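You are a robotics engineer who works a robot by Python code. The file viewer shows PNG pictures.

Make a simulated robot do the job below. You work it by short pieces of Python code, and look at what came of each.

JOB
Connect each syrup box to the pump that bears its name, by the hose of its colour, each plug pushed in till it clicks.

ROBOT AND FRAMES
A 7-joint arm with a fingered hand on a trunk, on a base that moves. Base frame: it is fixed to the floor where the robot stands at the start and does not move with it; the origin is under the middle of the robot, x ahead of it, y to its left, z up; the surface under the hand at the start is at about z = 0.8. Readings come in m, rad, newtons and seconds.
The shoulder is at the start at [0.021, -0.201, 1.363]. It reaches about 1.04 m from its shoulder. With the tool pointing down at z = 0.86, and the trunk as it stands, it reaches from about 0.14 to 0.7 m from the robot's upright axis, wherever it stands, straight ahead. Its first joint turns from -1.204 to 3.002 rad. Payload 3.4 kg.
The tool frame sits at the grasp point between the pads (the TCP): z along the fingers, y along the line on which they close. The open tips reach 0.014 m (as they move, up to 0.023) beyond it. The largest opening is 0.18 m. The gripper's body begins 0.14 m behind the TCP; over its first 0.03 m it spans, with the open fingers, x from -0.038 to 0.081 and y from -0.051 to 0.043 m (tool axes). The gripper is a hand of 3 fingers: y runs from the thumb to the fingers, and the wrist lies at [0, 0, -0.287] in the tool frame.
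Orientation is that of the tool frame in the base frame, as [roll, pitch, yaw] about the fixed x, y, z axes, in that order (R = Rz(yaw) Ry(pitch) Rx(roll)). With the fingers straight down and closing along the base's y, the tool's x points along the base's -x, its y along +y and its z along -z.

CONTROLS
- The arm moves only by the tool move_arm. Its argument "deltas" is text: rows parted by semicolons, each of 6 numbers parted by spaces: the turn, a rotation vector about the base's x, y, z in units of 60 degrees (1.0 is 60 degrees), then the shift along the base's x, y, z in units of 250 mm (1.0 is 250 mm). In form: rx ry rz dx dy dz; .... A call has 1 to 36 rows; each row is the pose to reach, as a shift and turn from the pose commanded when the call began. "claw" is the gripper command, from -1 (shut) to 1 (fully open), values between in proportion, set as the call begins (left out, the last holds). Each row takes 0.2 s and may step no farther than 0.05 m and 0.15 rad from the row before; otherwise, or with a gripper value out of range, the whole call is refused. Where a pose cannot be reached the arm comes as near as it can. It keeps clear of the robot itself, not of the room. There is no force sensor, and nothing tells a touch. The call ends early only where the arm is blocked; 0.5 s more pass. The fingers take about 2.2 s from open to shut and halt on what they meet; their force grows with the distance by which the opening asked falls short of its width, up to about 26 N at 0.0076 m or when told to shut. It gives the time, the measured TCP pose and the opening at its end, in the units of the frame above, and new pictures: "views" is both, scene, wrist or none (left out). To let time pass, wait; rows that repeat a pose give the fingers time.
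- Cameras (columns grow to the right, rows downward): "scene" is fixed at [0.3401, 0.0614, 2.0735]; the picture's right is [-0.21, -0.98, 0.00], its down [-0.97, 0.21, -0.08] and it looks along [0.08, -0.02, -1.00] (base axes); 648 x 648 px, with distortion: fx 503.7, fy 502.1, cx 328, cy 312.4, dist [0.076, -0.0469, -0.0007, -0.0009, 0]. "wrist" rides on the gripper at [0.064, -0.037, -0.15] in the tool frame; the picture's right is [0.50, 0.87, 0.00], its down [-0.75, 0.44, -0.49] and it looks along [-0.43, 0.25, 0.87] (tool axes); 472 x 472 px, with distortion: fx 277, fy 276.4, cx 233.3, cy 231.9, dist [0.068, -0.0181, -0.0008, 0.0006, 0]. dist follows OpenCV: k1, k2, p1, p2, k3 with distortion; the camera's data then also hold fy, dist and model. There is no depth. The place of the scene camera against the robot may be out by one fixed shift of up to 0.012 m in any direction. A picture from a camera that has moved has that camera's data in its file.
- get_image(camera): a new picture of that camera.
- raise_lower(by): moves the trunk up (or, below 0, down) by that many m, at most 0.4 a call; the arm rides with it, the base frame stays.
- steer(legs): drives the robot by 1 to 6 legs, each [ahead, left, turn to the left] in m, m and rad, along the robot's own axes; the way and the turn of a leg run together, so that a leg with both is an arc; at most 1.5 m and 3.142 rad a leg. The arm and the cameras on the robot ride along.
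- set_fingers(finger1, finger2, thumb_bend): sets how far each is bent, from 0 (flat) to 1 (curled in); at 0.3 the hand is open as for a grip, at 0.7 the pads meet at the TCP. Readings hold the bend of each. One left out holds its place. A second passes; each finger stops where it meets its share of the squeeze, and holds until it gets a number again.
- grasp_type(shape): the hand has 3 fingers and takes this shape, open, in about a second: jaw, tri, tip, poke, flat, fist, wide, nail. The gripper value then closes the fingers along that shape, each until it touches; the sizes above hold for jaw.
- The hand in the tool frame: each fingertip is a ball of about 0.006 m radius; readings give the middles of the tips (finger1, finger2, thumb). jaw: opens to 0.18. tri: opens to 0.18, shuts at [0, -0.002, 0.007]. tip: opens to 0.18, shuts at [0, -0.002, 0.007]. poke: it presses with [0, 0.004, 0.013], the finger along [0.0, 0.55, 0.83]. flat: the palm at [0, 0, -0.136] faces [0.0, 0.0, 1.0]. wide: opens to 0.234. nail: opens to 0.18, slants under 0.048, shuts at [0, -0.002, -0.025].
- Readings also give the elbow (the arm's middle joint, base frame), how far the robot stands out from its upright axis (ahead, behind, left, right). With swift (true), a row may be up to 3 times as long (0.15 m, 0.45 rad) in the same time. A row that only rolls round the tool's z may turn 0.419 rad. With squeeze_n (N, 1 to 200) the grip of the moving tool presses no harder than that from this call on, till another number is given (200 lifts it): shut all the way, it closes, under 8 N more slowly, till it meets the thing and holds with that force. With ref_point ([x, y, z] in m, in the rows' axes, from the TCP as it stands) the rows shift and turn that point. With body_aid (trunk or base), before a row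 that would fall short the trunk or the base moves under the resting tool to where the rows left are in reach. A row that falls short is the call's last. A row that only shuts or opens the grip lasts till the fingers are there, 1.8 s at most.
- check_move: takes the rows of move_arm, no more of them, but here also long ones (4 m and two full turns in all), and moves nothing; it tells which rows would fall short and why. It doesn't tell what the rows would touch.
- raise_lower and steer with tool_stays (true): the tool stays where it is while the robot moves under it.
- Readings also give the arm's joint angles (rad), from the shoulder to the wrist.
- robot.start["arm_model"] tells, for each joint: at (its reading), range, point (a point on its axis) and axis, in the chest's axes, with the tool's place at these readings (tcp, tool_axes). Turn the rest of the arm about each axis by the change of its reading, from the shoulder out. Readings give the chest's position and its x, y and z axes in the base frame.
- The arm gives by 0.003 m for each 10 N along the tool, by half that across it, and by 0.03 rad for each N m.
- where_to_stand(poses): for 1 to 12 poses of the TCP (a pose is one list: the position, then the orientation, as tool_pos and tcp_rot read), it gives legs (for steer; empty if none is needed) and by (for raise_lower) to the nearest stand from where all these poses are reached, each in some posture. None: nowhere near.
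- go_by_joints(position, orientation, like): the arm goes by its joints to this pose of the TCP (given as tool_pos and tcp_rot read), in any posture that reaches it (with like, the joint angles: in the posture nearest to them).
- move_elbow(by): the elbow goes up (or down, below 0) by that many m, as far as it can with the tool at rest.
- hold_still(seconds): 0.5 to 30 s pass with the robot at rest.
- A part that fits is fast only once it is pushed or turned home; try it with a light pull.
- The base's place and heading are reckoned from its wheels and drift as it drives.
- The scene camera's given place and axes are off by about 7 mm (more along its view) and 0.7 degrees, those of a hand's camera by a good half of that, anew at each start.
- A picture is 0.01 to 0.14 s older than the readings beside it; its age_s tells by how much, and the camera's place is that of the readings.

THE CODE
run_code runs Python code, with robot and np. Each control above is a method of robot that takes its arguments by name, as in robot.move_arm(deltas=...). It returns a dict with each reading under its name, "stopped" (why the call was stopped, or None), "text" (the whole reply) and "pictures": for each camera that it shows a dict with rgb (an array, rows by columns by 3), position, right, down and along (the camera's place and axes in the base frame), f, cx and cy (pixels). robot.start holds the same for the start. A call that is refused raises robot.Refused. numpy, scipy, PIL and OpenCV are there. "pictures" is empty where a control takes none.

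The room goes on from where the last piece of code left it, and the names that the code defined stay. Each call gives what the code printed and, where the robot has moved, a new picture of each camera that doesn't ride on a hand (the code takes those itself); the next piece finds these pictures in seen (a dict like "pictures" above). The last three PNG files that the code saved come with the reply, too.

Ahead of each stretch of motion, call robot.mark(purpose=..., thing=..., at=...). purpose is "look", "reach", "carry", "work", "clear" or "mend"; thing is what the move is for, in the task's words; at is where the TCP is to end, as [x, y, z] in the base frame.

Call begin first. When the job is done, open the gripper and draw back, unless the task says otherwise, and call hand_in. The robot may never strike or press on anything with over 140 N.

Request:
begin()

```text
The code runs in /workdir/runs/start0.
time: 0.0
tool_pos: [0.4531, -0.4261, 1.1877]
tcp_rot: [3.142, 0.0, 3.139]
grip_width: 0.1802
shape: jaw
bend: [0.3, 0.3, 0.3]
fingertips: [[0.0835, 0.0475, 0.0063], [-0.0831, 0.0481, 0.0068], [0.0002, -0.0959, 0.0072]]
joint angles: [-0.379, 2.037, 0.309, 1.695, -1.157, 1.417, 1.824]
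elbow: [0.1162, -0.5409, 1.5203]
trunk travel left (down, up): [-0.469, 0.073]
robot x, y, heading: [0.0019, 0.0014, -0.0]
stands out: [0.545, 0.256, 0.239, 0.627]
chest position: [0.0027, -0.0083, 1.364]
chest axes: [[1.0, 0.0, -0.0048], [0.0, 1.0, 0.0058], [0.0048, -0.0058, 1.0]]
at 0 s; pictures: scene
```

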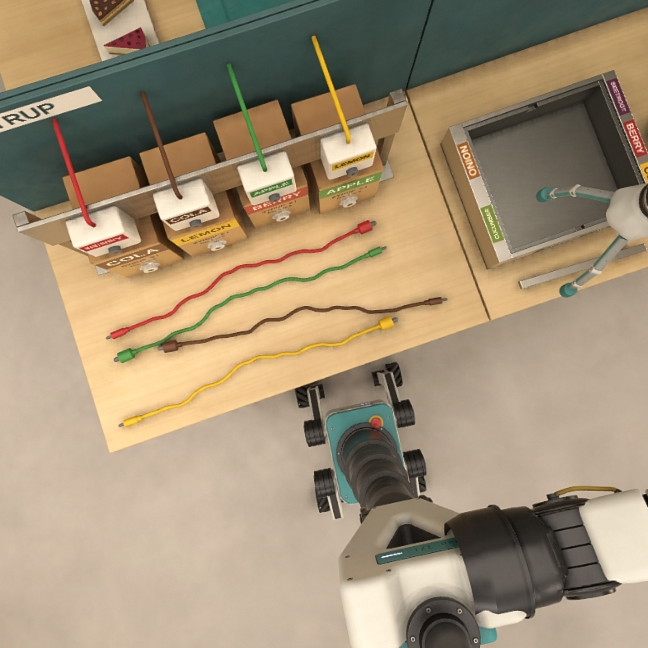

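```python
import numpy as np, cv2
from PIL import Image
print(robot.start.keys())
for k,v in robot.start.items():
    if k not in('pictures','text'): print(k,v)
p=robot.start['pictures']['scene']
print({k:v for k,v in p.items() if k!='rgb'})
im=Image.fromarray(p['rgb'])
im.crop((0,60,460,470)).resize((1380,1230),Image.LANCZOS).save('a.png')
w=robot.get_image(camera='wrist')
print(w.keys())
pw=w['pictures']['wrist']
print({k:v for k,v in pw.items() if k!='rgb'})
Image.fromarray(pw['rgb']).resize((944,944),Image.LANCZOS).save('b.png')
```

```text
dict_keys(['stopped', 'text', 'time', 'tool_pos', 'tcp_rot', 'grip_width', 'shape', 'bend', 'fingertips', 'joint angles', 'elbow', 'trunk travel left (down, up)', 'robot x, y, heading', 'stands out', 'chest position', 'chest axes', 'pictures', 'arm_model'])
stopped None
time 0.0
tool_pos [0.4531, -0.4261, 1.1877]
tcp_rot [3.142, 0.0, 3.139]
grip_width 0.1802
shape jaw
bend [0.3, 0.3, 0.3]
fingertips [[0.0835, 0.0475, 0.0063], [-0.0831, 0.0481, 0.0068], [0.0002, -0.0959, 0.0072]]
joint angles [-0.379, 2.037, 0.309, 1.695, -1.157, 1.417, 1.824]
elbow [0.1162, -0.5409, 1.5203]
trunk travel left (down, up) [-0.469, 0.073]
robot x, y, heading [0.0019, 0.0014, -0.0]
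stands out [0.545, 0.256, 0.239, 0.627]
chest position [0.0027, -0.0083, 1.364]
chest axes [[1.0, 0.0, -0.0048], [0.0, 1.0, 0.0058], [0.0048, -0.0058, 1.0]]
arm_model {'at': [-0.37891, 2.03715, 0.30927, 1.69419, -1.15785, 1.41721, 1.82404], 'range': [[-1.15192, 2.96706], [-0.40143, 2.56563], [-2.56563, 2.56563], [0.03491, 2.51327], [-2.86234, 2.86234], [-2.00713, 2.00713], [-3.00197, 3.00197]], 'point': [[0.0173, -0.1181, 0.0013], [0.0173, -0.193, 0.0017], [0.0364, -0.2958, 0.0506], [0.1127, -0.5314, 0.1614], [0.2307, -0.5314, 0.1575], [0.4455, -0.408, 0.1204], [0.4459, -0.4087, 0.0654]], 'axis': [[0.0, -1.0, 0.0058], [-0.9298, 0.0022, 0.3681], [0.1655, -0.8908, 0.4232], [0.0302, 0.4335, 0.9006], [0.9579, 0.2448, -0.1499], [-0.2494, 0.9683, -0.0122], [0.0061, -0.011, -0.9999]], 'slides': [False, False, False, False, False, False, False], 'tcp': [0.4473, -0.4112, -0.1667], 'tool_axes': [[-1.0, 0.0011, -0.0061], [0.0012, 0.9999, -0.011], [0.0061, -0.011, -0.9999]]}
{'position': array([0.3401, 0.0614, 2.0735]), 'right': array([-0.208 , -0.9781,  0.    ]), 'down': array([-0.9748,  0.2073, -0.0827]), 'along': array([ 0.0809, -0.0172, -0.9966]), 'f': 503.7, 'cx': 328.0, 'cy': 312.4, 'fy': 502.1, 'dist': array([ 0.076 , -0.0469, -0.0007, -0.0009,  0.    ]), 'model': 'radial', 'age_s': 0.065}
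dict_keys(['stopped', 'text', 'taken', 'pictures'])
{'position': array([ 0.3891, -0.4616,  1.338 ]), 'right': array([-0.499 ,  0.8666,  0.0012]), 'down': array([0.7554, 0.4344, 0.4906]), 'along': array([ 0.4247,  0.2457, -0.8714]), 'f': 277.0, 'cx': 233.3, 'cy': 231.9, 'fy': 276.4, 'dist': array([ 0.068 , -0.0181, -0.0008,  0.0006,  0.    ]), 'model': 'radial', 'age_s': 0.02}
at 0 s; pictures: a.png, b.png
```

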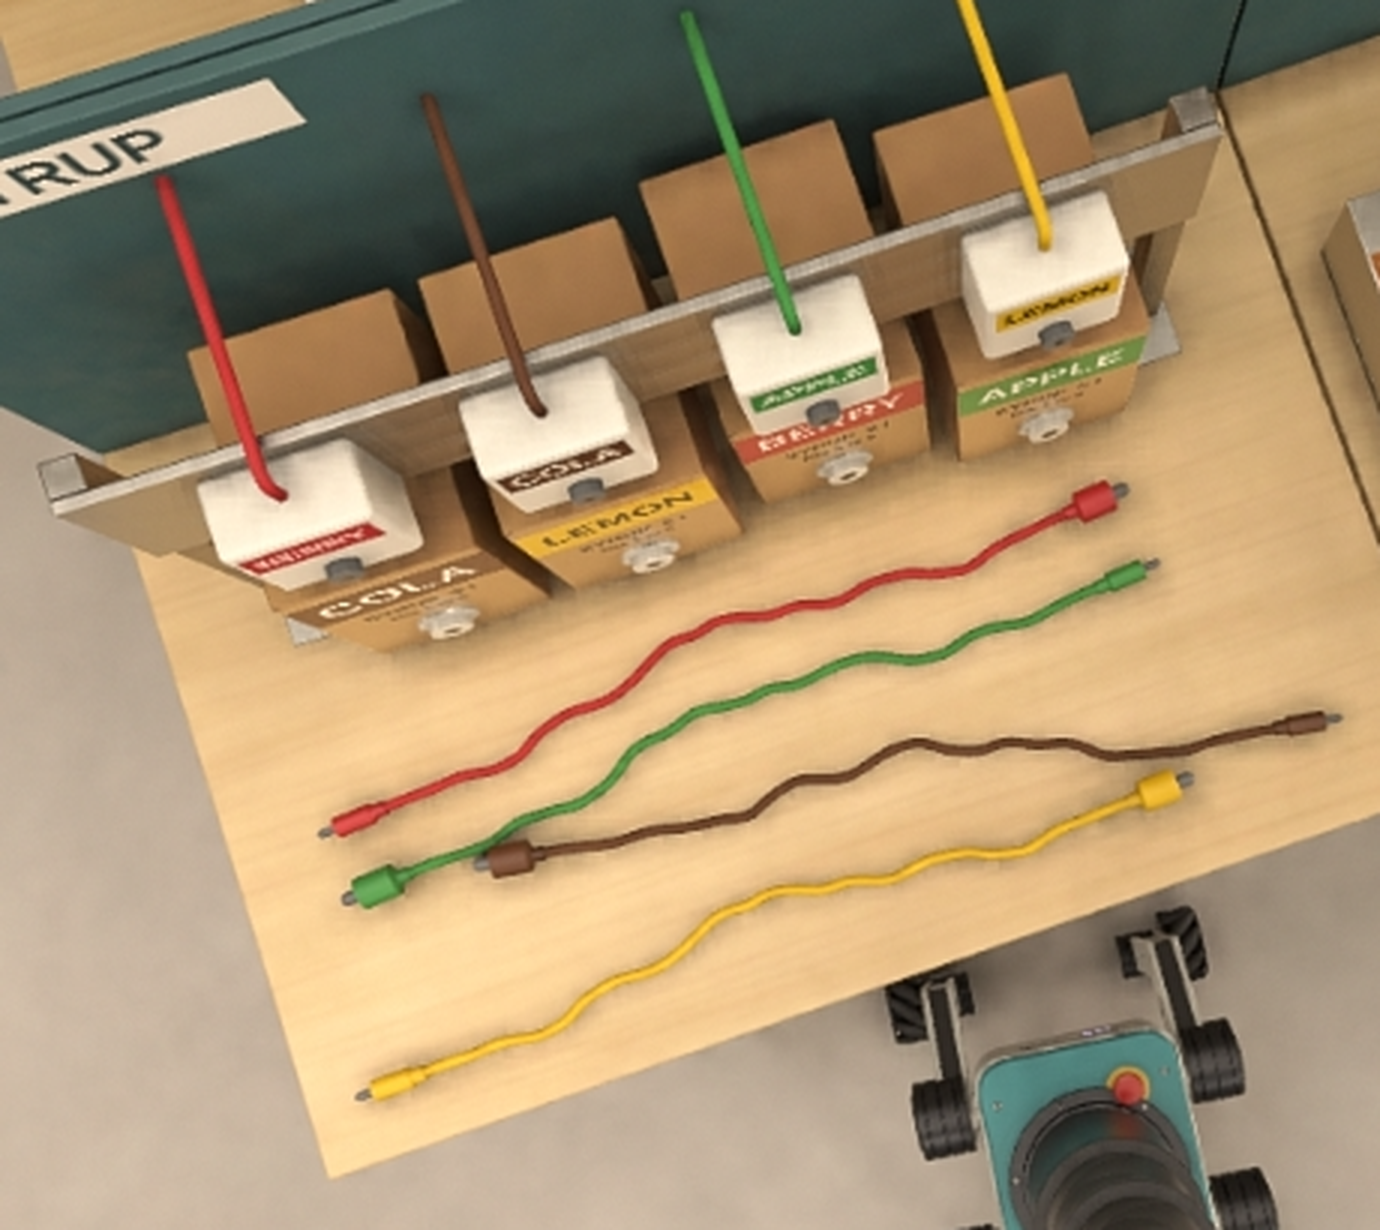

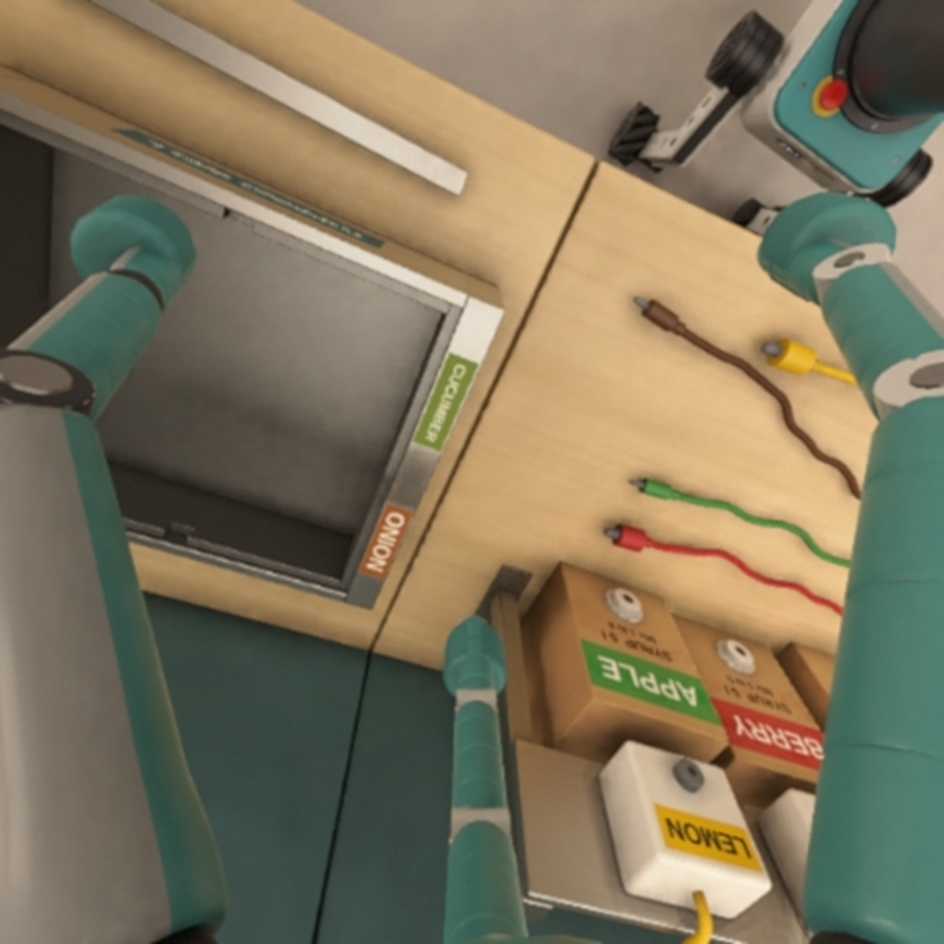

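```python
from scipy.spatial.transform import Rotation as Rot
S0=robot.start['pictures']['scene']; W0=pw
def Kd(c): return np.array([[c['f'],0,c['cx']],[0,c['fy'],c['cy']],[0,0,1.]]),np.array(c['dist'],float)
def Rc(c):
    M=np.array([c['right'],c['down'],c['along']],float).T
    u,s,vt=np.linalg.svd(M); return u@vt
def ray(c,uv):
    K,d=Kd(c); n=cv2.undistortPoints(np.array([[uv]],float),K,d)[0,0]
    v=Rc(c)@np.array([n[0],n[1],1]); return np.array(c['position'],float),v/np.linalg.norm(v)
def onz(c,uv,z):
    o,v=ray(c,uv); return o+v*(z-o[2])/v[2]
def onx(c,uv,x):
    o,v=ray(c,uv); return o+v*(x-o[0])/v[0]
def proj(c,P):
    K,d=Kd(c); P=np.atleast_2d(np.array(P,float)); Q=(P-c['position'])@Rc(c)
    return cv2.projectPoints(Q,np.zeros(3),np.zeros(3),K,d)[0][:,0].squeeze()
def tri(obs):
    A=np.zeros((3,3));b=np.zeros(3);rs=[ray(c,uv) for c,uv in obs]
    for o,v in rs:
        M=np.eye(3)-np.outer(v,v);A+=M;b+=M@o
    P=np.linalg.solve(A,b)
    return P,[round(float(np.linalg.norm(np.cross(P-o,v))),4) for o,v in rs]
from PIL import ImageDraw
def crop(c,box,s,name=None,marks=(),grid=10):
    x0,y0,x1,y1=box
    im=Image.fromarray(c['rgb']).crop(box).resize(((x1-x0)*s,(y1-y0)*s),Image.BICUBIC)
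    d=ImageDraw.Draw(im)
    for x in range((x0//grid+1)*grid,x1,grid):
        X=(x-x0+.5)*s; d.line([(X,0),(X,8)],fill=(0,0,255)); d.text((X+2,8),str(x),fill=(0,0,255))
    for y in range((y0//grid+1)*grid,y1,grid):
        Y=(y-y0+.5)*s; d.line([(0,Y),(8,Y)],fill=(0,0,255)); d.text((10,Y-5),str(y),fill=(0,0,255))
    for m in marks:
        X=(m[0]-x0+.5)*s;Y=(m[1]-y0+.5)*s
        d.line([(X-5,Y),(X+5,Y)],fill=(255,0,255));d.line([(X,Y-5),(X,Y+5)],fill=(255,0,255))
    if name: im.save(name)
    return im
crop(S0,(240,130,460,350),6,'a.png')
crop(S0,(70,180,250,440),6,'b.png')
crop(W0,(270,130,440,440),5,'c.png')
np.set_printoptions(precision=4,suppress=True)
```

```text
at 0 s; pictures: a.png, b.png, c.png
```

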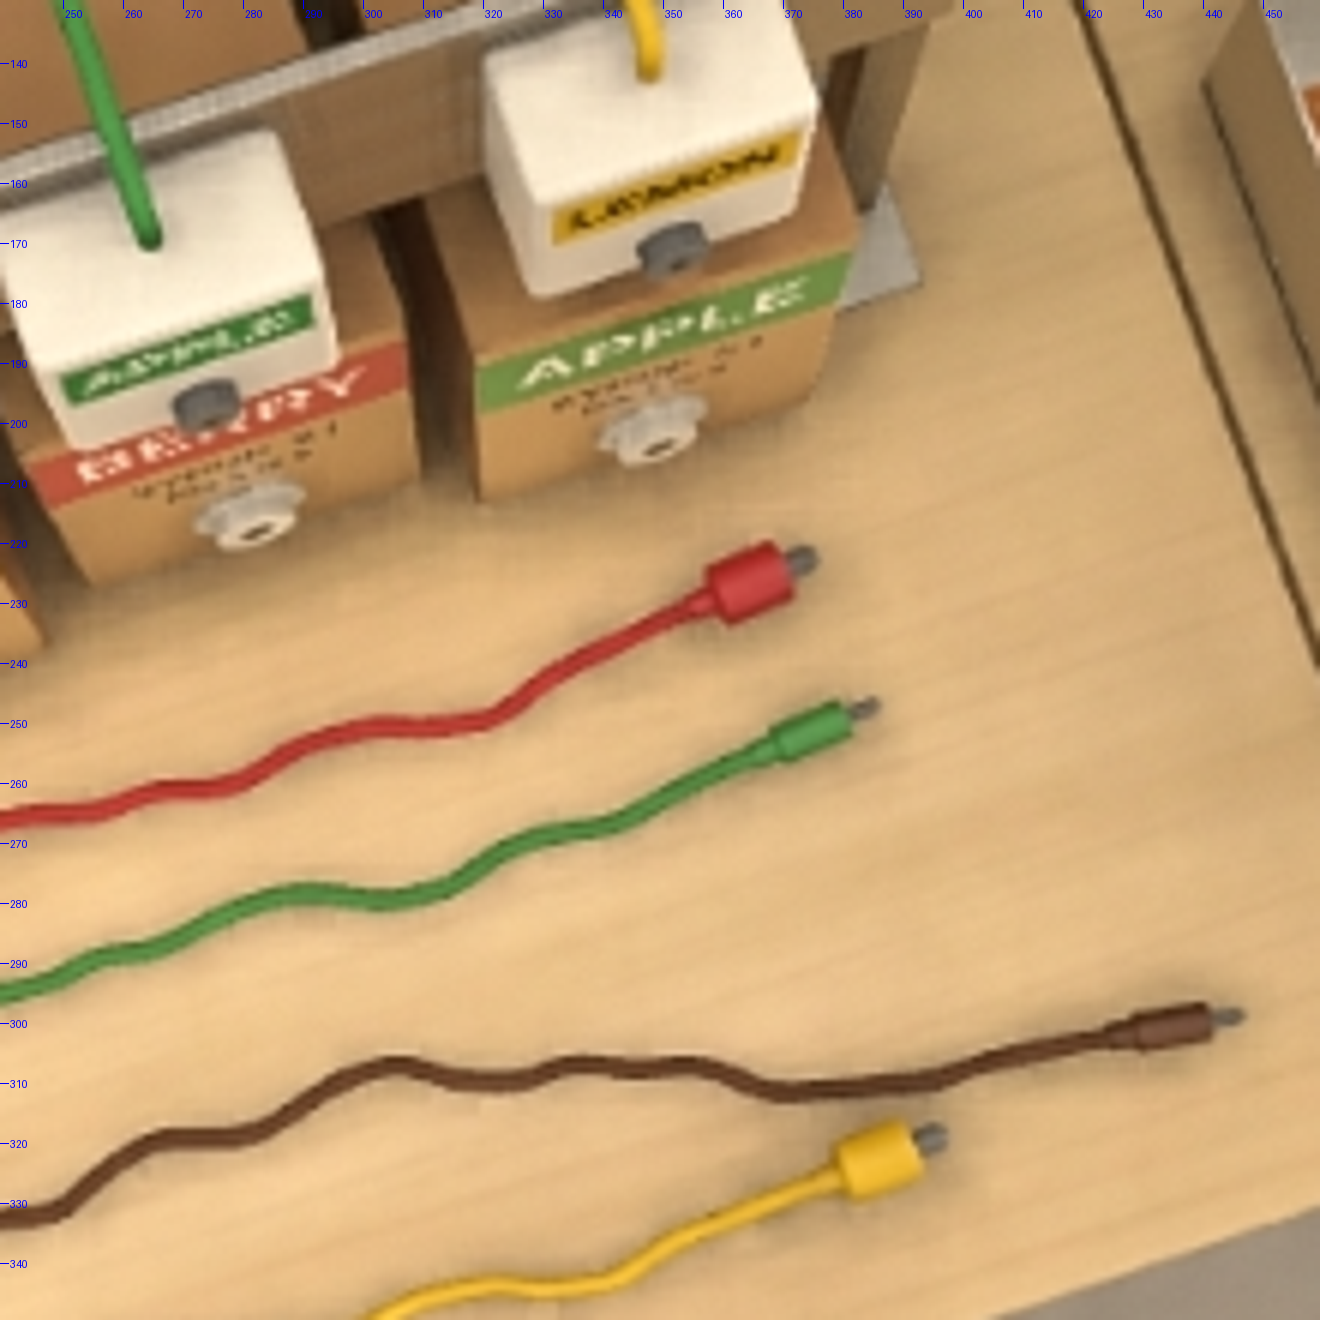

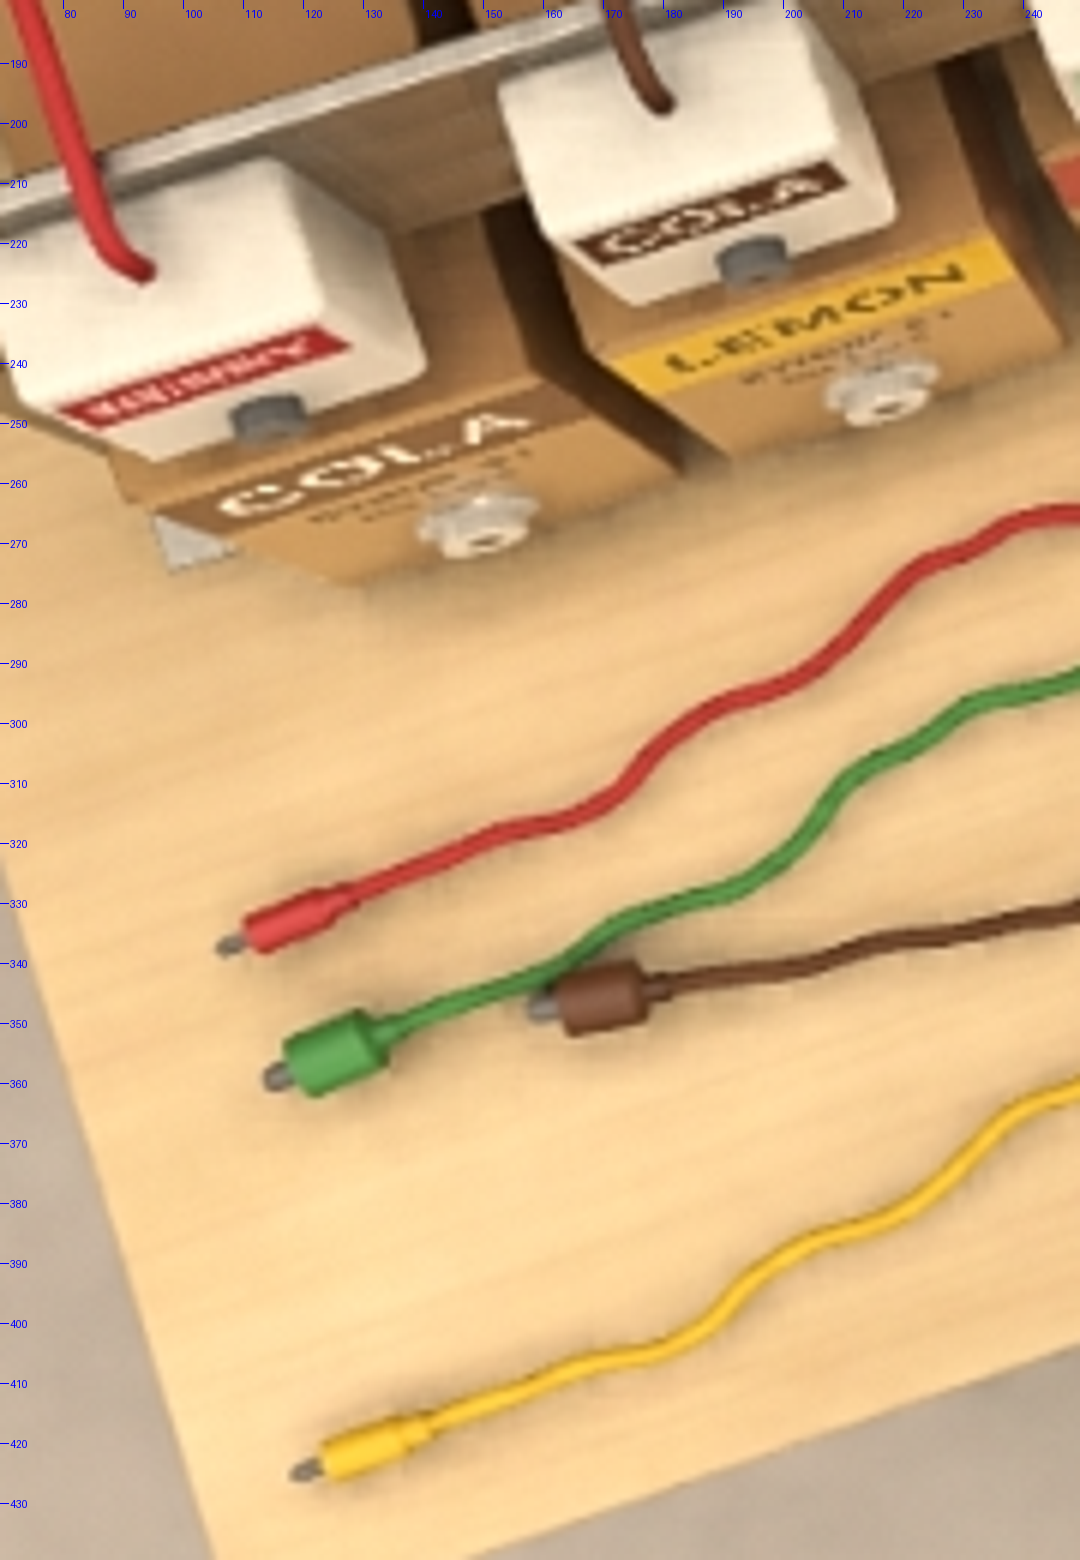

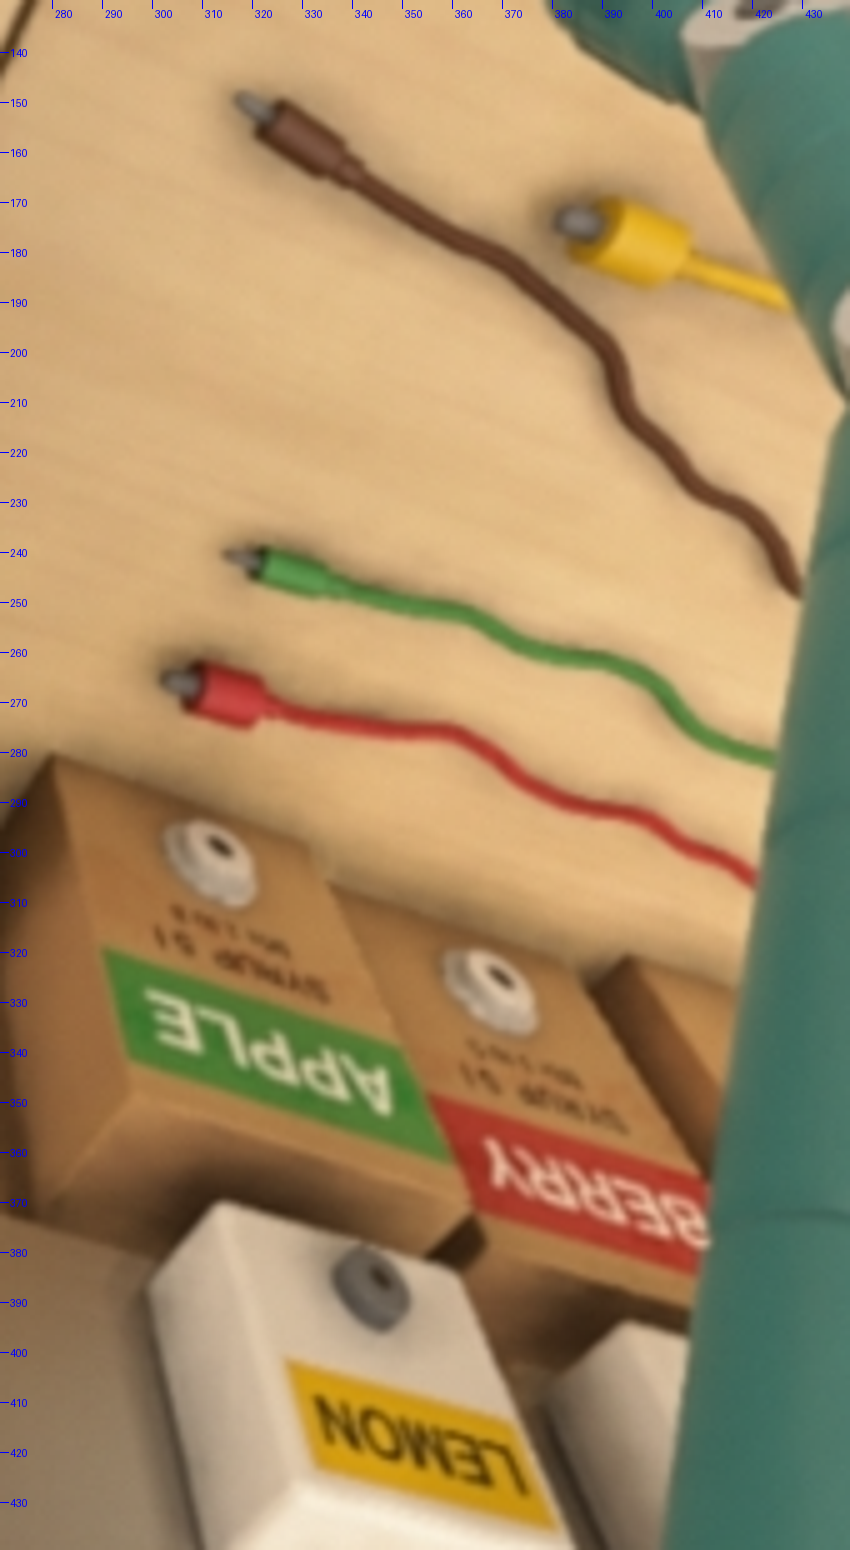

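```python
def cs(X,Y,x0,y0,s): return (x0+X/s-.5,y0+Y/s-.5)
A=lambda X,Y:cs(X,Y,240,130,6); B=lambda X,Y:cs(X,Y,70,180,6); C=lambda X,Y:cs(X,Y,270,130,5)
pairs={'brown small tip':(A(1243,1015),C(238,97)),'brown small body':(A(1172,1026),C(300,140)),
'yel big body':(A(879,1160),C(637,243)),'green small body':(A(811,731),C(292,571)),'red big body':(A(750,582),C(226,695)),
'apple box hole':(A(657,446),C(220,848)),'berry box hole':(A(257,530),C(500,977)),'lemon pump hole':(A(676,263),C(381,1279)),
'apple box corner':(A(478,502),C(308,847)),'apple box cornerR':(A(808,402),C(52,755)),'lemon label BL':(A(557,245),C(512,1420)),'lemon label BR':(A(794,162),C(286,1358)),
'apple lab BR':(A(838,297),C(102,948)),'apple lab BL':(A(478,414),C(405,1050))}
for k,(a,c) in pairs.items(): print(k,*tri([(S0,a),(W0,c)]))
print('table corner',onz(S0,(109.5,451),0.8),onz(S0,(488,319),0.8),onz(S0,(407,90),0.8))
pl={'red big':(A(705,599),A(815,556)),'green small':(A(770,748),A(880,705)),'brown small':(A(1132,1033),A(1243,1015)),'yel big':(A(838,1174),A(946,1136)),
'red small':(B(328,908),B(218,949)),'green big':(B(380,1036),B(265,1082)),'brown big':(B(645,992),B(528,1009)),'yel small':(B(400,1440),B(292,1473))}
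for k,(a,b) in pl.items():
    z=0.814 if 'big' in k else 0.808
    p,q=onz(S0,a,z),onz(S0,b,z); print(k,p,q,np.linalg.norm(p-q),np.degrees(np.arctan2(*(q-p)[[1,0]])))
```

```text
brown small tip [ 0.4158 -0.2623  0.7988] [0.0006, 0.0006]
brown small body [ 0.4172 -0.2318  0.7997] [0.0004, 0.0004]
yel big body [ 0.386  -0.0975  0.8088] [0.0006, 0.0006]
green small body [ 0.5714 -0.1097  0.8015] [0.0008, 0.0008]
red big body [ 0.6382 -0.0971  0.8089] [0.0007, 0.0007]
apple box hole [ 0.6946 -0.0674  0.8425] [0.0004, 0.0004]
berry box hole [0.6936 0.1022 0.8421] [0.0012, 0.0012]
lemon pump hole [ 0.6966 -0.0656  1.0467] [0.0012, 0.0012]
apple box corner [0.7003 0.0081 0.7954] [0.0003, 0.0003]
apple box cornerR [ 0.714  -0.1401  0.7976] [0.0008, 0.0008]
lemon label BL [ 0.6999 -0.0238  1.0777] [0.0016, 0.0016]
lemon label BR [ 0.7106 -0.1074  1.0784] [0.0018, 0.0018]
apple lab BR [ 0.7137 -0.1397  0.9232] [0.0009, 0.0009]
apple lab BL [0.6976 0.0065 0.9231] [0.001, 0.001]
table corner [0.2211 0.6315 0.8   ] [ 0.3432 -0.3512  0.8   ] [ 0.9688 -0.2821  0.8   ]
red big [ 0.6346 -0.0765  0.814 ] [ 0.6429 -0.1259  0.814 ] 0.05010216276660758 -80.44625642669129
green small [ 0.5675 -0.0905  0.808 ] [ 0.5758 -0.14    0.808 ] 0.05017478022550774 -80.48779158886381
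brown small [ 0.4169 -0.2129  0.808 ] [ 0.4147 -0.2599  0.808 ] 0.04705330518294455 -92.74523569318885
yel big [ 0.3842 -0.0789  0.814 ] [ 0.3904 -0.1264  0.814 ] 0.04786685887744266 -82.55688420973206
red small [0.5029 0.5443 0.808 ] [0.4955 0.5908 0.808 ] 0.047044364483903096 99.08684967003903
green big [0.4457 0.5307 0.814 ] [0.4369 0.5791 0.814 ] 0.04922282839454837 100.29807008360838
brown big [0.4409 0.4224 0.814 ] [0.444  0.4702 0.814 ] 0.04789679587000822 86.27974230491188
yel small [0.2823 0.5533 0.808 ] [0.2786 0.5976 0.808 ] 0.04451305459829552 94.74457844646116
at 0 s; pictures: none, as the robot has not moved
```

```python
def Rt(r): return Rot.from_euler('xyz',r['tcp_rot']).as_matrix()
def tipsW(r): return np.array(r['tool_pos'])+np.array(r['fingertips'])@Rt(r).T
t=tipsW(robot.start)
print(t,proj(S0,t),proj(W0,t))
crop(S0,(520,160,648,310),8,'a.png',marks=proj(S0,t))
a=crop(W0,(0,80,130,230),6,marks=proj(W0,t));b=crop(W0,(360,80,472,230),6,marks=proj(W0,t));c=crop(W0,(200,290,280,440),6,marks=proj(W0,t))
im=Image.new('RGB',(a.width+b.width+c.width,a.height));im.paste(a,(0,0));im.paste(b,(a.width,0));im.paste(c,(a.width+b.width,0));im.save('b.png')
import inspect
print([m for m in dir(robot) if not m.startswith('_')])
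```

```text
[[ 0.3697 -0.3784  1.1814]
 [ 0.5363 -0.3782  1.1809]
 [ 0.4527 -0.522   1.1805]] [[568.7728 286.1237]
 [545.7791 195.9142]
 [637.6382 223.7725]] [[389.5906 126.1016]
 [231.5513 320.8438]
 [ 72.8966 126.3351]]
['Refused', 'start']
at 0 s; pictures: a.png, b.png
```

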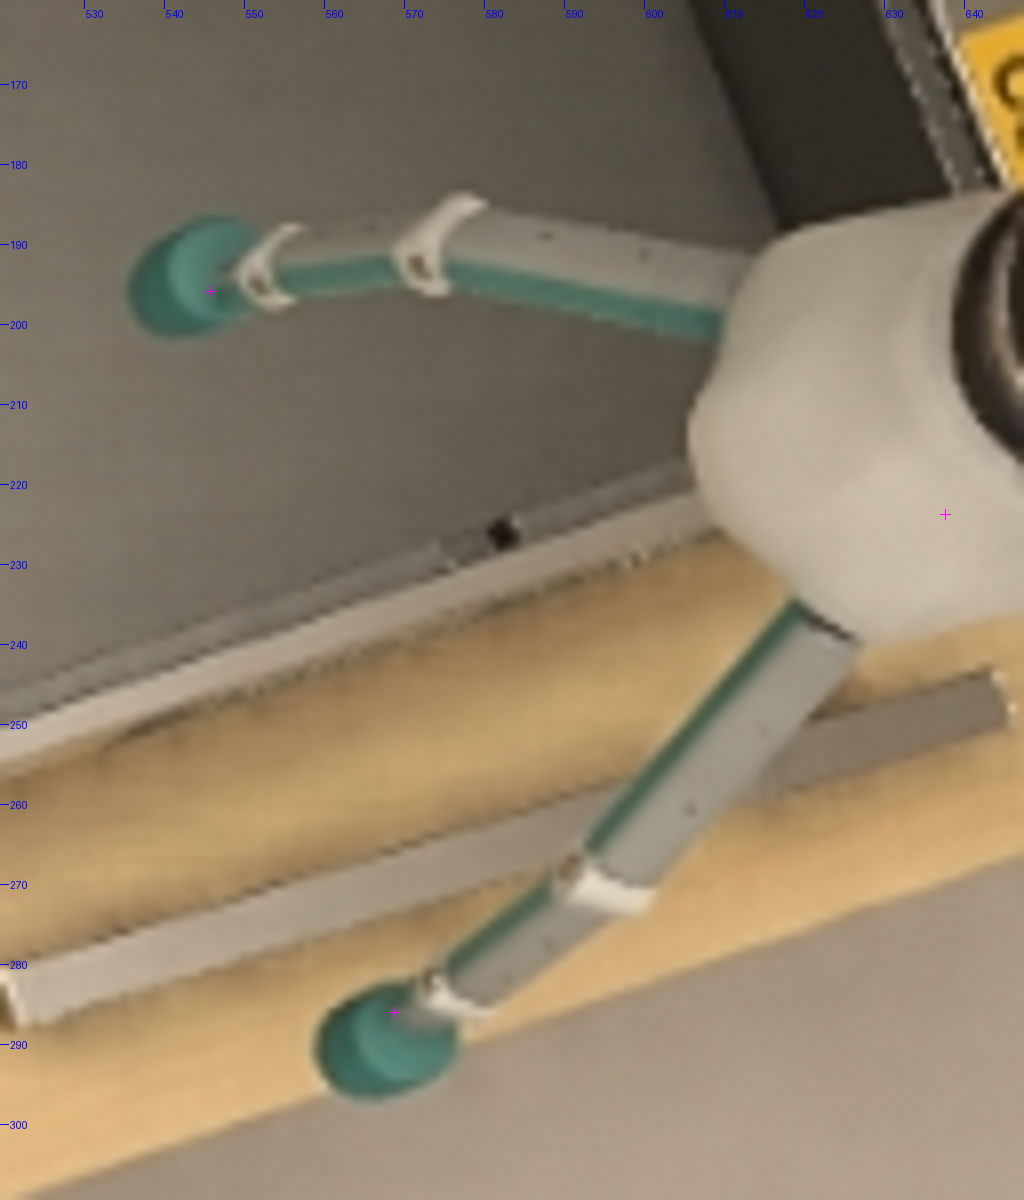

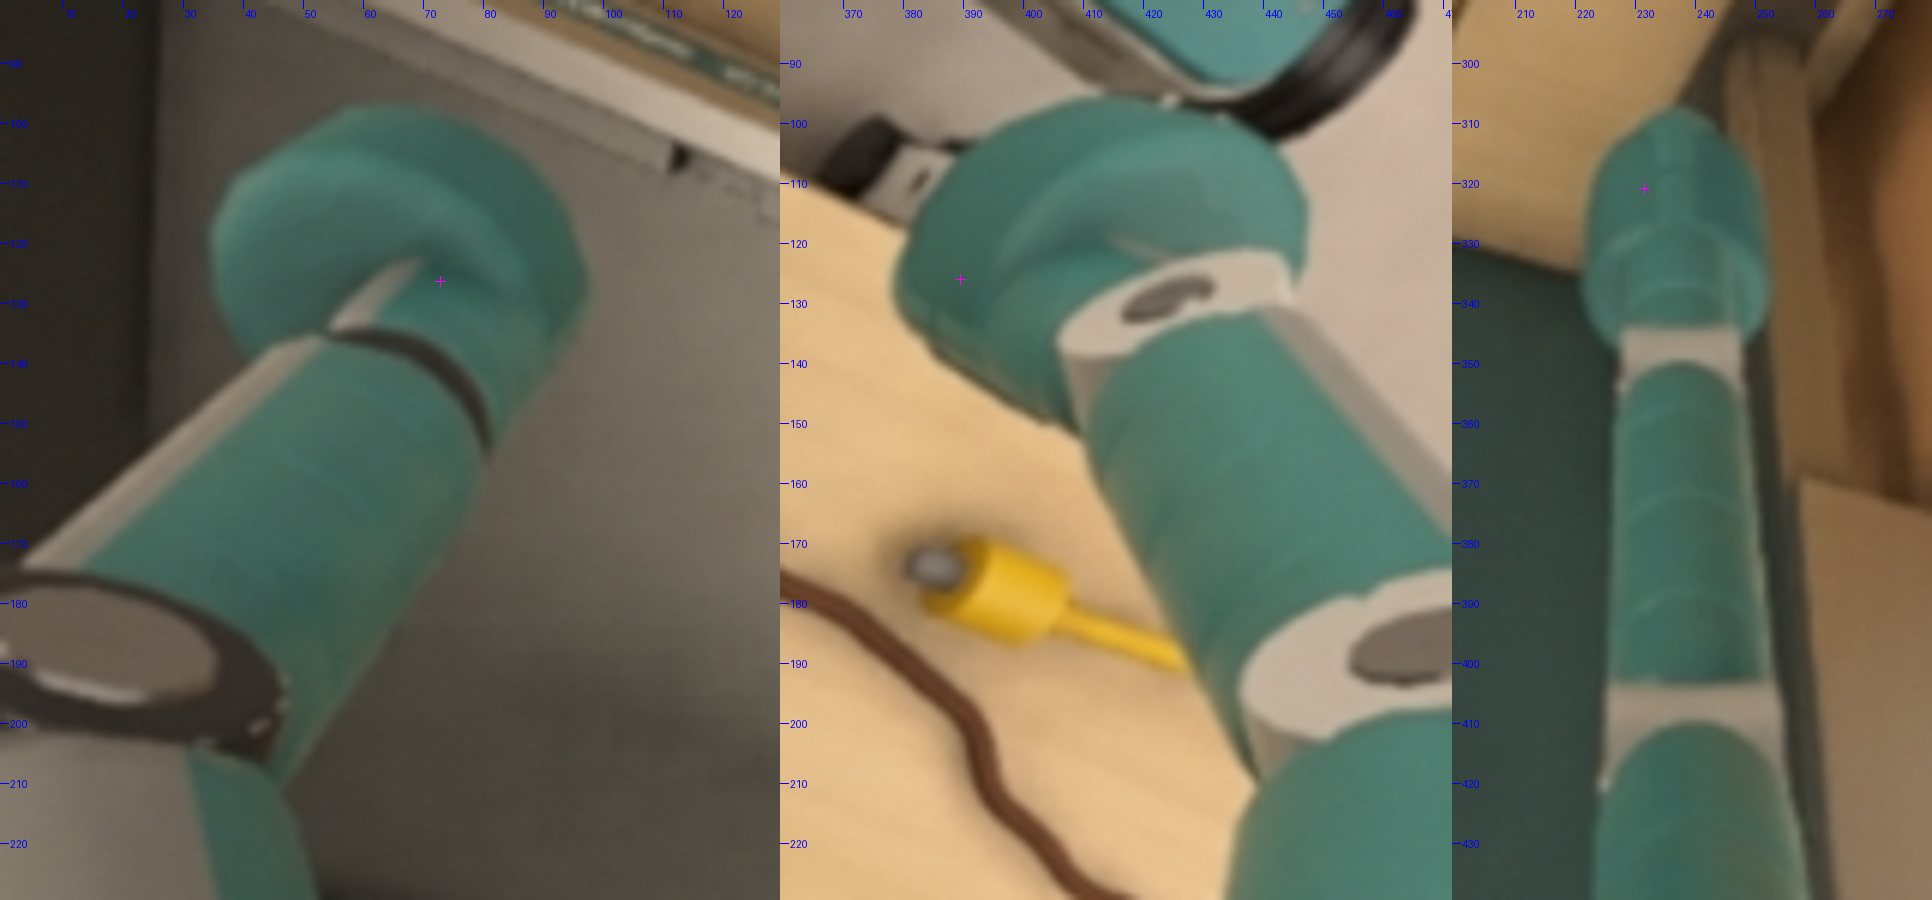

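```python
from scipy.optimize import least_squares
AM=robot.start['arm_model']
q0=np.array(AM['at']);RNG=np.array(AM['range']);PT=np.array(AM['point']);AX=np.array(AM['axis']);AX/=np.linalg.norm(AX,axis=1)[:,None]
def fk(q):
    R=np.eye(3);p=np.zeros(3);js=[]
    for i in range(7):
        js.append(R@PT[i]+p)
        Ri=Rot.from_rotvec(AX[i]*(q[i]-q0[i])).as_matrix()
        p=p+R@(PT[i]-Ri@PT[i]);R=R@Ri
    return R@np.array(AM['tcp'])+p,R@np.array(AM['tool_axes']).T,js
def ik(P,Rm,qi,chest,Rch,w=0.002):
    Pc=Rch.T@(P-chest);Rcq=Rch.T@Rm
    def res(q):
        p,R,_=fk(q);return np.r_[p-Pc,0.3*Rot.from_matrix(R@Rcq.T).as_rotvec(),w*(q-qi)]
    s=least_squares(res,np.clip(qi,RNG[:,0]+.06,RNG[:,1]-.06),bounds=(RNG[:,0]+.05,RNG[:,1]-.05))
    return s.x,np.linalg.norm(s.fun[:6])
U=np.array([0,0,1.])
def Rtool(yaw,t):
    d=np.array([np.cos(np.radians(yaw)),np.sin(np.radians(yaw)),0]);t=np.radians(t)
    z=np.sin(t)*d-np.cos(t)*U;x=-np.cos(t)*d-np.sin(t)*U
    return np.array([x,np.cross(z,x),z]).T
def eul(R): return Rot.from_matrix(R).as_euler('xyz')
box={'apple':onz(S0,A(657,446),.8425),'berry':onz(S0,A(257,530),.8425),'lemon':onz(S0,B(886,408),.8425),'cola':onz(S0,B(486,541),.8425)}
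pump={'lemon':onz(S0,A(676,263),1.047),'apple':onz(S0,A(211,418),1.047),'cola':onz(S0,B(759,272),1.047),'berry':onz(S0,B(274,430),1.047)}
print(box);print(pump)
keys=[('Rb',(0.638,-0.097,.815),-81),('berry box',box['berry']-[.02,0,0],6.5),('Gb',(0.443,0.548,.815),100),('apple box',box['apple']-[.02,0,0],6.5),
('Gs',(0.571,-0.11,.81),-81),('apple pump',pump['apple']-[.02,0,0],6.5),('Bb',(0.442,0.44,.815),86),('cola box',box['cola']-[.02,0,0],6.5),('Yb',(0.386,-0.097,.815),-83),('lemon box',box['lemon']-[.02,0,0],6.5),
('Ys',(0.28,0.57,.81),95),('lemon pump',pump['lemon']-[.02,0,0],6.5),('Bs',(0.417,-0.2,.81),-93),('cola pump',pump['cola']-[.02,0,0],6.5),('Rs',(0.5,0.56,.81),99),('berry pump',pump['berry']-[.02,0,0],6.5)]
for by,dz in((0.3,0),(0.4,0),(0.3,-0.15)):
    print('base y',by,dz)
    Rch=Rot.from_euler('z',6.5,degrees=True).as_matrix();ch=np.array([-by*0.114,by,1.364+dz])
    for n,P,yaw in keys:
        q,e=ik(np.array(P),Rtool(yaw,30),q0,ch,Rch)
        print(n,q.round(2),round(e,4),(Rch@fk(q)[2][3]+ch).round(2))
```

```text
{'apple': array([ 0.695 , -0.0675,  0.8425]), 'berry': array([0.6947, 0.1018, 0.8425]), 'lemon': array([0.6544, 0.2739, 0.8425]), 'cola': array([0.6331, 0.4428, 0.8425])}
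{'lemon': array([ 0.6978, -0.0661,  1.047 ]), 'apple': array([0.6775, 0.1026, 1.047 ]), 'cola': array([0.6574, 0.2717, 1.047 ]), 'berry': array([0.6363, 0.4417, 1.047 ])}
base y 0.3 0
Rb [-1.1   2.52 -0.12  1.4  -0.65  0.35  2.95] 0.157 [ 0.32 -0.08  1.48]
berry box [-1.1   2.52  0.26  1.59 -1.72  0.18  2.67] 0.1116 [ 0.32 -0.07  1.48]
Gb [-1.1   2.52  0.53  2.28  1.13 -0.14 -1.41] 0.2733 [ 0.33 -0.07  1.49]
apple box [-1.1   2.36 -0.    1.63  0.16 -0.09  0.63] 0.0859 [ 0.29 -0.13  1.46]
Gs [-1.1   2.52 -0.19  1.49 -0.63  0.28  2.95] 0.1364 [ 0.32 -0.09  1.48]
apple pump [-1.01  2.4   0.55  1.6  -1.55  0.57  2.4 ] 0.0 [ 0.3 -0.1  1.5]
Bb [-1.1   2.52  0.4   2.23  0.87 -0.11 -1.03] 0.2012 [ 0.33 -0.07  1.49]
cola box [-1.1   2.52  0.67  1.87 -1.91  0.41  2.95] 0.2585 [ 0.33 -0.06  1.49]
Yb [-1.1   2.52 -0.12  2.19  0.8  -0.7   1.75] 0.0595 [ 0.32 -0.08  1.48]
lemon box [-1.1   2.52  0.51  1.78 -1.96  0.37  2.95] 0.1668 [ 0.33 -0.07  1.49]
Ys [-1.1   2.52  0.46  2.45  0.59 -0.19 -0.83] 0.2848 [ 0.33 -0.07  1.49]
lemon pump [-1.    2.12  0.47  1.4  -1.22  0.55  1.74] 0.0 [ 0.24 -0.19  1.46]
Bs [-1.1   2.52 -0.47  1.71 -0.4   0.06  2.95] 0.0945 [ 0.31 -0.09  1.48]
cola pump [-1.1   2.52  0.82  1.71 -1.75  0.73  2.74] 0.0437 [ 0.33 -0.06  1.5 ]
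Rs [-1.1   2.52  0.55  2.22  1.21 -0.14 -1.47] 0.2952 [ 0.33 -0.07  1.49]
berry pump [-1.1   2.52  0.95  1.83 -1.77  0.69  2.84] 0.1526 [ 0.33 -0.06  1.5 ]
base y 0.4 0
Rb [-1.1   2.52 -0.22  1.35 -0.65  0.32  2.95] 0.1453 [0.31 0.01 1.48]
berry box [-1.1   2.52 -0.02  1.65 -0.07 -0.12  1.02] 0.0933 [0.31 0.02 1.48]
Gb [-1.1   2.52  0.45  2.24  1.23 -0.11 -1.57] 0.2101 [0.31 0.03 1.49]
apple box [-1.1   2.35  0.01  1.58  1.95  0.04 -1.17] 0.0868 [ 0.28 -0.03  1.46]
Gs [-1.1   2.52 -0.29  1.43 -0.63  0.26  2.95] 0.1209 [0.3  0.01 1.48]
apple pump [-0.98  2.23  0.47  1.51 -1.37  0.53  2.02] 0.0 [ 0.25 -0.06  1.48]
Bb [-1.1   2.52  0.32  2.18  1.18 -0.05 -1.39] 0.1463 [0.31 0.03 1.48]
cola box [-1.1   2.52  0.58  1.83 -1.94  0.39  2.95] 0.2011 [0.31 0.03 1.49]
Yb [-1.1   2.24 -0.12  2.05  0.75 -0.75  1.49] 0.0405 [ 0.25 -0.07  1.45]
lemon box [-1.1   2.52  0.39  1.71 -1.96  0.29  2.93] 0.1248 [0.31 0.03 1.49]
Ys [-1.1   2.52  0.35  2.41  0.49 -0.16 -0.8 ] 0.2175 [0.31 0.03 1.48]
lemon pump [-1.08  2.02  0.53  1.19 -0.98  0.61  1.33] 0.0 [ 0.2  -0.11  1.43]
Bs [ 0.02  0.79  0.23  1.4  -2.81  1.57  2.95] 0.0321 [ 0.06 -0.06  1.1 ]
cola pump [-1.05  2.51  0.64  1.62 -1.64  0.64  2.61] 0.0001 [0.31 0.04 1.51]
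Rs [-1.1   2.52  0.48  2.18  1.33 -0.11 -1.64] 0.2336 [0.31 0.03 1.49]
berry pump [-1.1   2.52  0.88  1.77 -1.77  0.73  2.8 ] 0.0861 [0.31 0.04 1.5 ]
base y 0.3 -0.15
Rb [-1.1   2.52  0.08  1.14 -0.79  0.78  2.95] 0.0977 [ 0.32 -0.08  1.33]
berry box [-1.1   2.51  0.45  1.49 -1.5   0.42  2.41] 0.0001 [ 0.32 -0.07  1.34]
Gb [-1.1   2.52  0.59  2.03 -0.46  0.21  0.2 ] 0.1881 [ 0.33 -0.06  1.34]
apple box [-1.1   2.16  0.43  1.37 -1.17  0.42  1.72] 0.0 [ 0.25 -0.18  1.29]
Gs [-1.07  2.52 -0.03  1.26 -0.74  0.72  2.95] 0.0978 [ 0.32 -0.08  1.34]
apple pump [-0.74  2.38  0.54  1.6  -1.28  0.78  2.16] 0.0 [ 0.25 -0.12  1.41]
Bb [-1.1   2.52  0.51  2.   -0.63  0.18  0.52] 0.1027 [ 0.33 -0.07  1.34]
cola box [-1.1   2.52  0.86  1.85 -1.81  0.61  2.88] 0.1754 [ 0.33 -0.06  1.35]
Yb [-0.71  2.52 -0.5   1.91 -0.69  0.25  2.95] 0.1236 [ 0.25 -0.1   1.43]
lemon box [-1.1   2.52  0.72  1.74 -1.81  0.61  2.81] 0.0704 [ 0.33 -0.06  1.34]
Ys [-1.1   2.52  0.64  2.46  0.74 -0.22 -0.86] 0.1895 [ 0.33 -0.06  1.34]
lemon pump [-0.71  2.12  0.48  1.4  -1.16  0.84  1.69] 0.0 [ 0.2  -0.19  1.36]
Bs [-0.82  2.52 -0.54  1.7  -0.54  0.33  2.95] 0.088 [ 0.27 -0.1   1.4 ]
cola pump [-1.1   2.52  1.16  1.6  -1.63  1.13  2.56] 0.0017 [ 0.32 -0.06  1.35]
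Rs [-1.1   2.52  0.76  2.22  1.44 -0.26 -1.58] 0.2035 [ 0.33 -0.06  1.34]
berry pump [-1.1   2.52  1.22  1.76 -1.66  0.97  2.72] 0.1138 [ 0.32 -0.05  1.36]
at 0 s; pictures: none, as the robot has not moved
```

```python
import time
# fast vectorised FK / IK
def rotv(ax,a):
    K=np.array([[0,-ax[2],ax[1]],[ax[2],0,-ax[0]],[-ax[1],ax[0],0]])
    return np.eye(3)+np.sin(a)[:,None,None]*K+(1-np.cos(a))[:,None,None]*(K@K)
TA=np.array(AM['tool_axes']).T;TC=np.array(AM['tcp'])
def fkv(Q):
    n=len(Q);R=np.tile(np.eye(3),(n,1,1));p=np.zeros((n,3));js=[];ax=[]
    for i in range(7):
        js.append(R@PT[i]+p);ax.append(R@AX[i])
        Ri=rotv(AX[i],Q[:,i]-q0[i]);p=p+np.einsum('nij,nj->ni',R,PT[i]-Ri@PT[i]);R=R@Ri
    return R@TC+p,R@TA,np.stack(js,1),np.stack(ax,1)
rng=np.random.default_rng(0)
def ikall(P,Rm,ch,Rch,n=150,Q=None,it=60,m=.08):
    Pc=Rch.T@(np.array(P)-ch);Rq=Rch.T@Rm
    if Q is None: Q=rng.uniform(RNG[:,0],RNG[:,1],(n,7))
    for k in range(it):
        p,R,js,ax=fkv(Q)
        e=np.c_[Pc-p,.3*Rot.from_matrix(Rq@R.transpose(0,2,1)).as_rotvec()]
        J=np.concatenate([np.cross(ax,p[:,None]-js),.3*ax],2).transpose(0,2,1)
        dq=(J.transpose(0,2,1)@np.linalg.solve(J@J.transpose(0,2,1)+1e-3*np.eye(6),e[...,None]))[...,0]
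        dq*=np.minimum(1,.5/np.abs(dq).max(1,keepdims=True).clip(1e-9))
        Q=np.clip(Q+dq,RNG[:,0]+m,RNG[:,1]-m)
    ok=np.linalg.norm(e,axis=1)<2e-3
    return Q[ok],js[ok,3]@Rch.T+ch
for by,dz in((0.35,0),(0.5,0),(0.5,-.1)):
    print('base y',by,dz)
    Rch=Rot.from_euler('z',6.5,degrees=True).as_matrix();ch=np.array([-by*0.114,by,1.364+dz])
    for n,P,yaw in keys:
        Q,E=ikall(P,Rtool(yaw,30),ch,Rch)
        if len(Q)==0: print(n,'none');continue
        mg=np.minimum(Q-RNG[:,0],RNG[:,1]-Q).min(1);i=mg.argmax()
        print(n,len(Q),Q[i].round(2),mg[i].round(2),E[i].round(2))
```

```text
base y 0.35 0
Rb 74 [ 1.    0.72 -1.49  1.08  0.82 -1.34  0.53] 0.67 [ 0.29 -0.04  1.2 ]
berry box 65 [ 0.61  0.8  -0.96  1.55  0.62 -0.99 -0.84] 0.96 [ 0.21 -0.08  1.14]
Gb 61 [ 1.04  0.37 -1.65  1.61  1.27 -0.84 -1.99] 0.77 [0.33 0.09 1.18]
apple box 79 [ 0.51  0.93 -0.73  1.38  0.89 -0.87 -1.25] 1.13 [ 0.17 -0.12  1.17]
Gs 83 [ 0.96  0.91 -1.56  1.4   0.8  -1.35  0.7 ] 0.65 [ 0.25 -0.1   1.22]
apple pump 91 [ 1.51  1.08 -1.63  1.57 -1.87  1.01  2.16] 0.85 [ 0.24 -0.14  1.35]
Bb 45 [ 0.84  0.62 -1.35  1.49 -1.81  0.87  0.9 ] 1.02 [ 0.27 -0.01  1.15]
cola box 62 [ 1.13  0.33 -1.8   1.53  0.57 -1.13 -0.01] 0.74 [0.34 0.1  1.2 ]
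Yb 67 [ 0.75  1.23 -1.58  2.    0.63 -1.46  1.06] 0.51 [ 0.15 -0.18  1.25]
lemon box 62 [ 0.75  0.63 -1.25  1.66  0.45 -1.15 -0.46] 0.85 [ 0.25 -0.02  1.13]
Ys 62 [ 1.    0.37 -1.71  1.67 -2.06  0.79  1.4 ] 0.77 [0.32 0.09 1.16]
lemon pump 93 [ 1.39  1.24 -1.51  1.28 -1.62  0.93  1.63] 1.05 [ 0.19 -0.17  1.34]
Bs 83 [ 1.02  1.25 -1.83  1.74  0.83 -1.27  1.  ] 0.74 [ 0.16 -0.18  1.28]
cola pump 55 [ 1.09  0.75 -1.25  1.96  0.78 -1.45 -0.44] 0.56 [ 0.3  -0.05  1.24]
Rs 47 [ 1.1   0.27 -1.66  1.37  1.45 -0.82 -2.16] 0.67 [0.34 0.13 1.19]
berry pump 49 [ 1.61  0.4  -1.89  1.84  0.98 -1.24  0.04] 0.67 [0.38 0.08 1.37]
base y 0.5 0
Rb 45 [1.03 0.29 1.33 0.56 1.79 0.95 2.41] 0.53 [0.31 0.21 1.19]
berry box 78 [ 0.66  0.94 -0.95  1.35  0.92 -0.81 -1.17] 1.16 [0.18 0.03 1.18]
Gb 65 [ 0.92  0.65 -1.43  1.34 -1.51  0.93  0.42] 1.05 [0.27 0.13 1.17]
apple box 91 [ 0.9   0.98 -1.16  0.86  1.54 -0.7  -1.81] 0.83 [0.21 0.03 1.23]
Gs 64 [ 0.9   0.94 -1.43  1.05  0.85 -1.14  0.35] 0.86 [0.22 0.04 1.21]
apple pump 84 [ 1.35  1.23 -1.45  1.33 -1.68  0.95  1.69] 1.06 [ 0.18 -0.02  1.34]
Bb 56 [ 0.67  0.87 -1.13  1.5  -1.63  0.92  0.54] 1.02 [0.19 0.05 1.16]
cola box 55 [ 0.8   0.61 -1.34  1.66  0.45 -1.15 -0.4 ] 0.85 [0.25 0.14 1.14]
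Yb 78 [ 0.32  1.33 -1.05  1.76  0.65 -1.23  0.72] 0.76 [ 0.08 -0.05  1.26]
lemon box 70 [ 0.45  0.7  -0.74  1.63  0.5  -1.12 -0.91] 0.88 [0.16 0.1  1.1 ]
Ys 50 [ 1.04  0.74 -1.79  1.83 -1.91  0.65  1.14] 0.68 [0.27 0.1  1.21]
lemon pump 87 [ 1.23  1.23 -1.28  1.24  1.48 -0.98 -1.58] 1.03 [ 0.17 -0.02  1.32]
Bs 71 [ 0.78  1.28 -1.51  1.36  0.91 -1.08  0.61] 0.93 [ 0.12 -0.04  1.27]
cola pump 97 [ 1.26  1.05 -1.27  1.6  -2.    1.15  2.15] 0.85 [0.23 0.02 1.31]
Rs 60 [ 1.06  0.54 -1.62  1.11 -1.28  0.87  0.28] 0.94 [0.3  0.17 1.2 ]
berry pump 60 [ 1.14  0.7  -1.07  1.67 -2.27  1.44  2.4 ] 0.57 [0.3  0.12 1.25]
base y 0.5 -0.1
Rb 73 [ 1.21  0.88 -1.64  0.96  1.03 -1.24  0.25] 0.77 [0.26 0.06 1.17]
berry box 65 [ 1.1   1.11 -1.34  1.16 -1.7   0.79  1.62] 1.13 [0.2  0.   1.18]
Gb 52 [ 1.11  0.73 -1.5   1.52 -1.45  0.99  0.57] 0.99 [0.28 0.11 1.13]
apple box 79 [ 1.08  1.16 -1.33  1.13  1.52 -0.78 -1.63] 1.09 [ 0.19 -0.01  1.19]
Gs 66 [ 1.23  1.1  -1.73  1.31  1.   -1.24  0.41] 0.77 [0.21 0.01 1.2 ]
apple pump 77 [ 1.58  1.24 -1.5   1.34 -1.64  1.13  1.69] 0.88 [ 0.18 -0.02  1.27]
Bb 60 [ 0.82  0.97 -1.15  1.68 -1.59  1.03  0.69] 0.84 [0.2  0.03 1.11]
cola box 50 [ 0.95  0.69 -1.33  1.85  0.6  -1.31 -0.38] 0.66 [0.27 0.12 1.09]
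Yb 102 [-0.11  1.44 -0.44  1.95  0.75 -1.4   0.62] 0.56 [ 0.05 -0.06  1.2 ]
lemon box 58 [ 1.32  1.   -1.62  1.52 -2.03  0.87  2.27] 0.74 [0.24 0.03 1.21]
Ys 62 [ 1.45  0.74 -2.05  2.03 -1.79  0.6   1.33] 0.49 [0.31 0.11 1.22]
lemon pump 111 [ 1.72  1.25 -1.7   1.26  1.62 -1.07 -1.57] 0.86 [ 0.17 -0.03  1.29]
Bs 85 [ 0.83  1.43 -1.38  1.57  0.95 -1.26  0.54] 0.75 [ 0.09 -0.06  1.21]
cola pump 61 [ 1.7   1.06 -1.63  1.6  -1.78  1.18  2.15] 0.83 [0.23 0.02 1.29]
Rs 52 [ 1.13  0.62 -1.47  1.3  -1.39  1.03  0.47] 0.97 [0.3  0.15 1.13]
berry pump 49 [ 1.54  0.77 -1.54  2.    1.06 -1.42 -0.3 ] 0.51 [0.31 0.1  1.26]
at 0 s; pictures: none, as the robot has not moved
```

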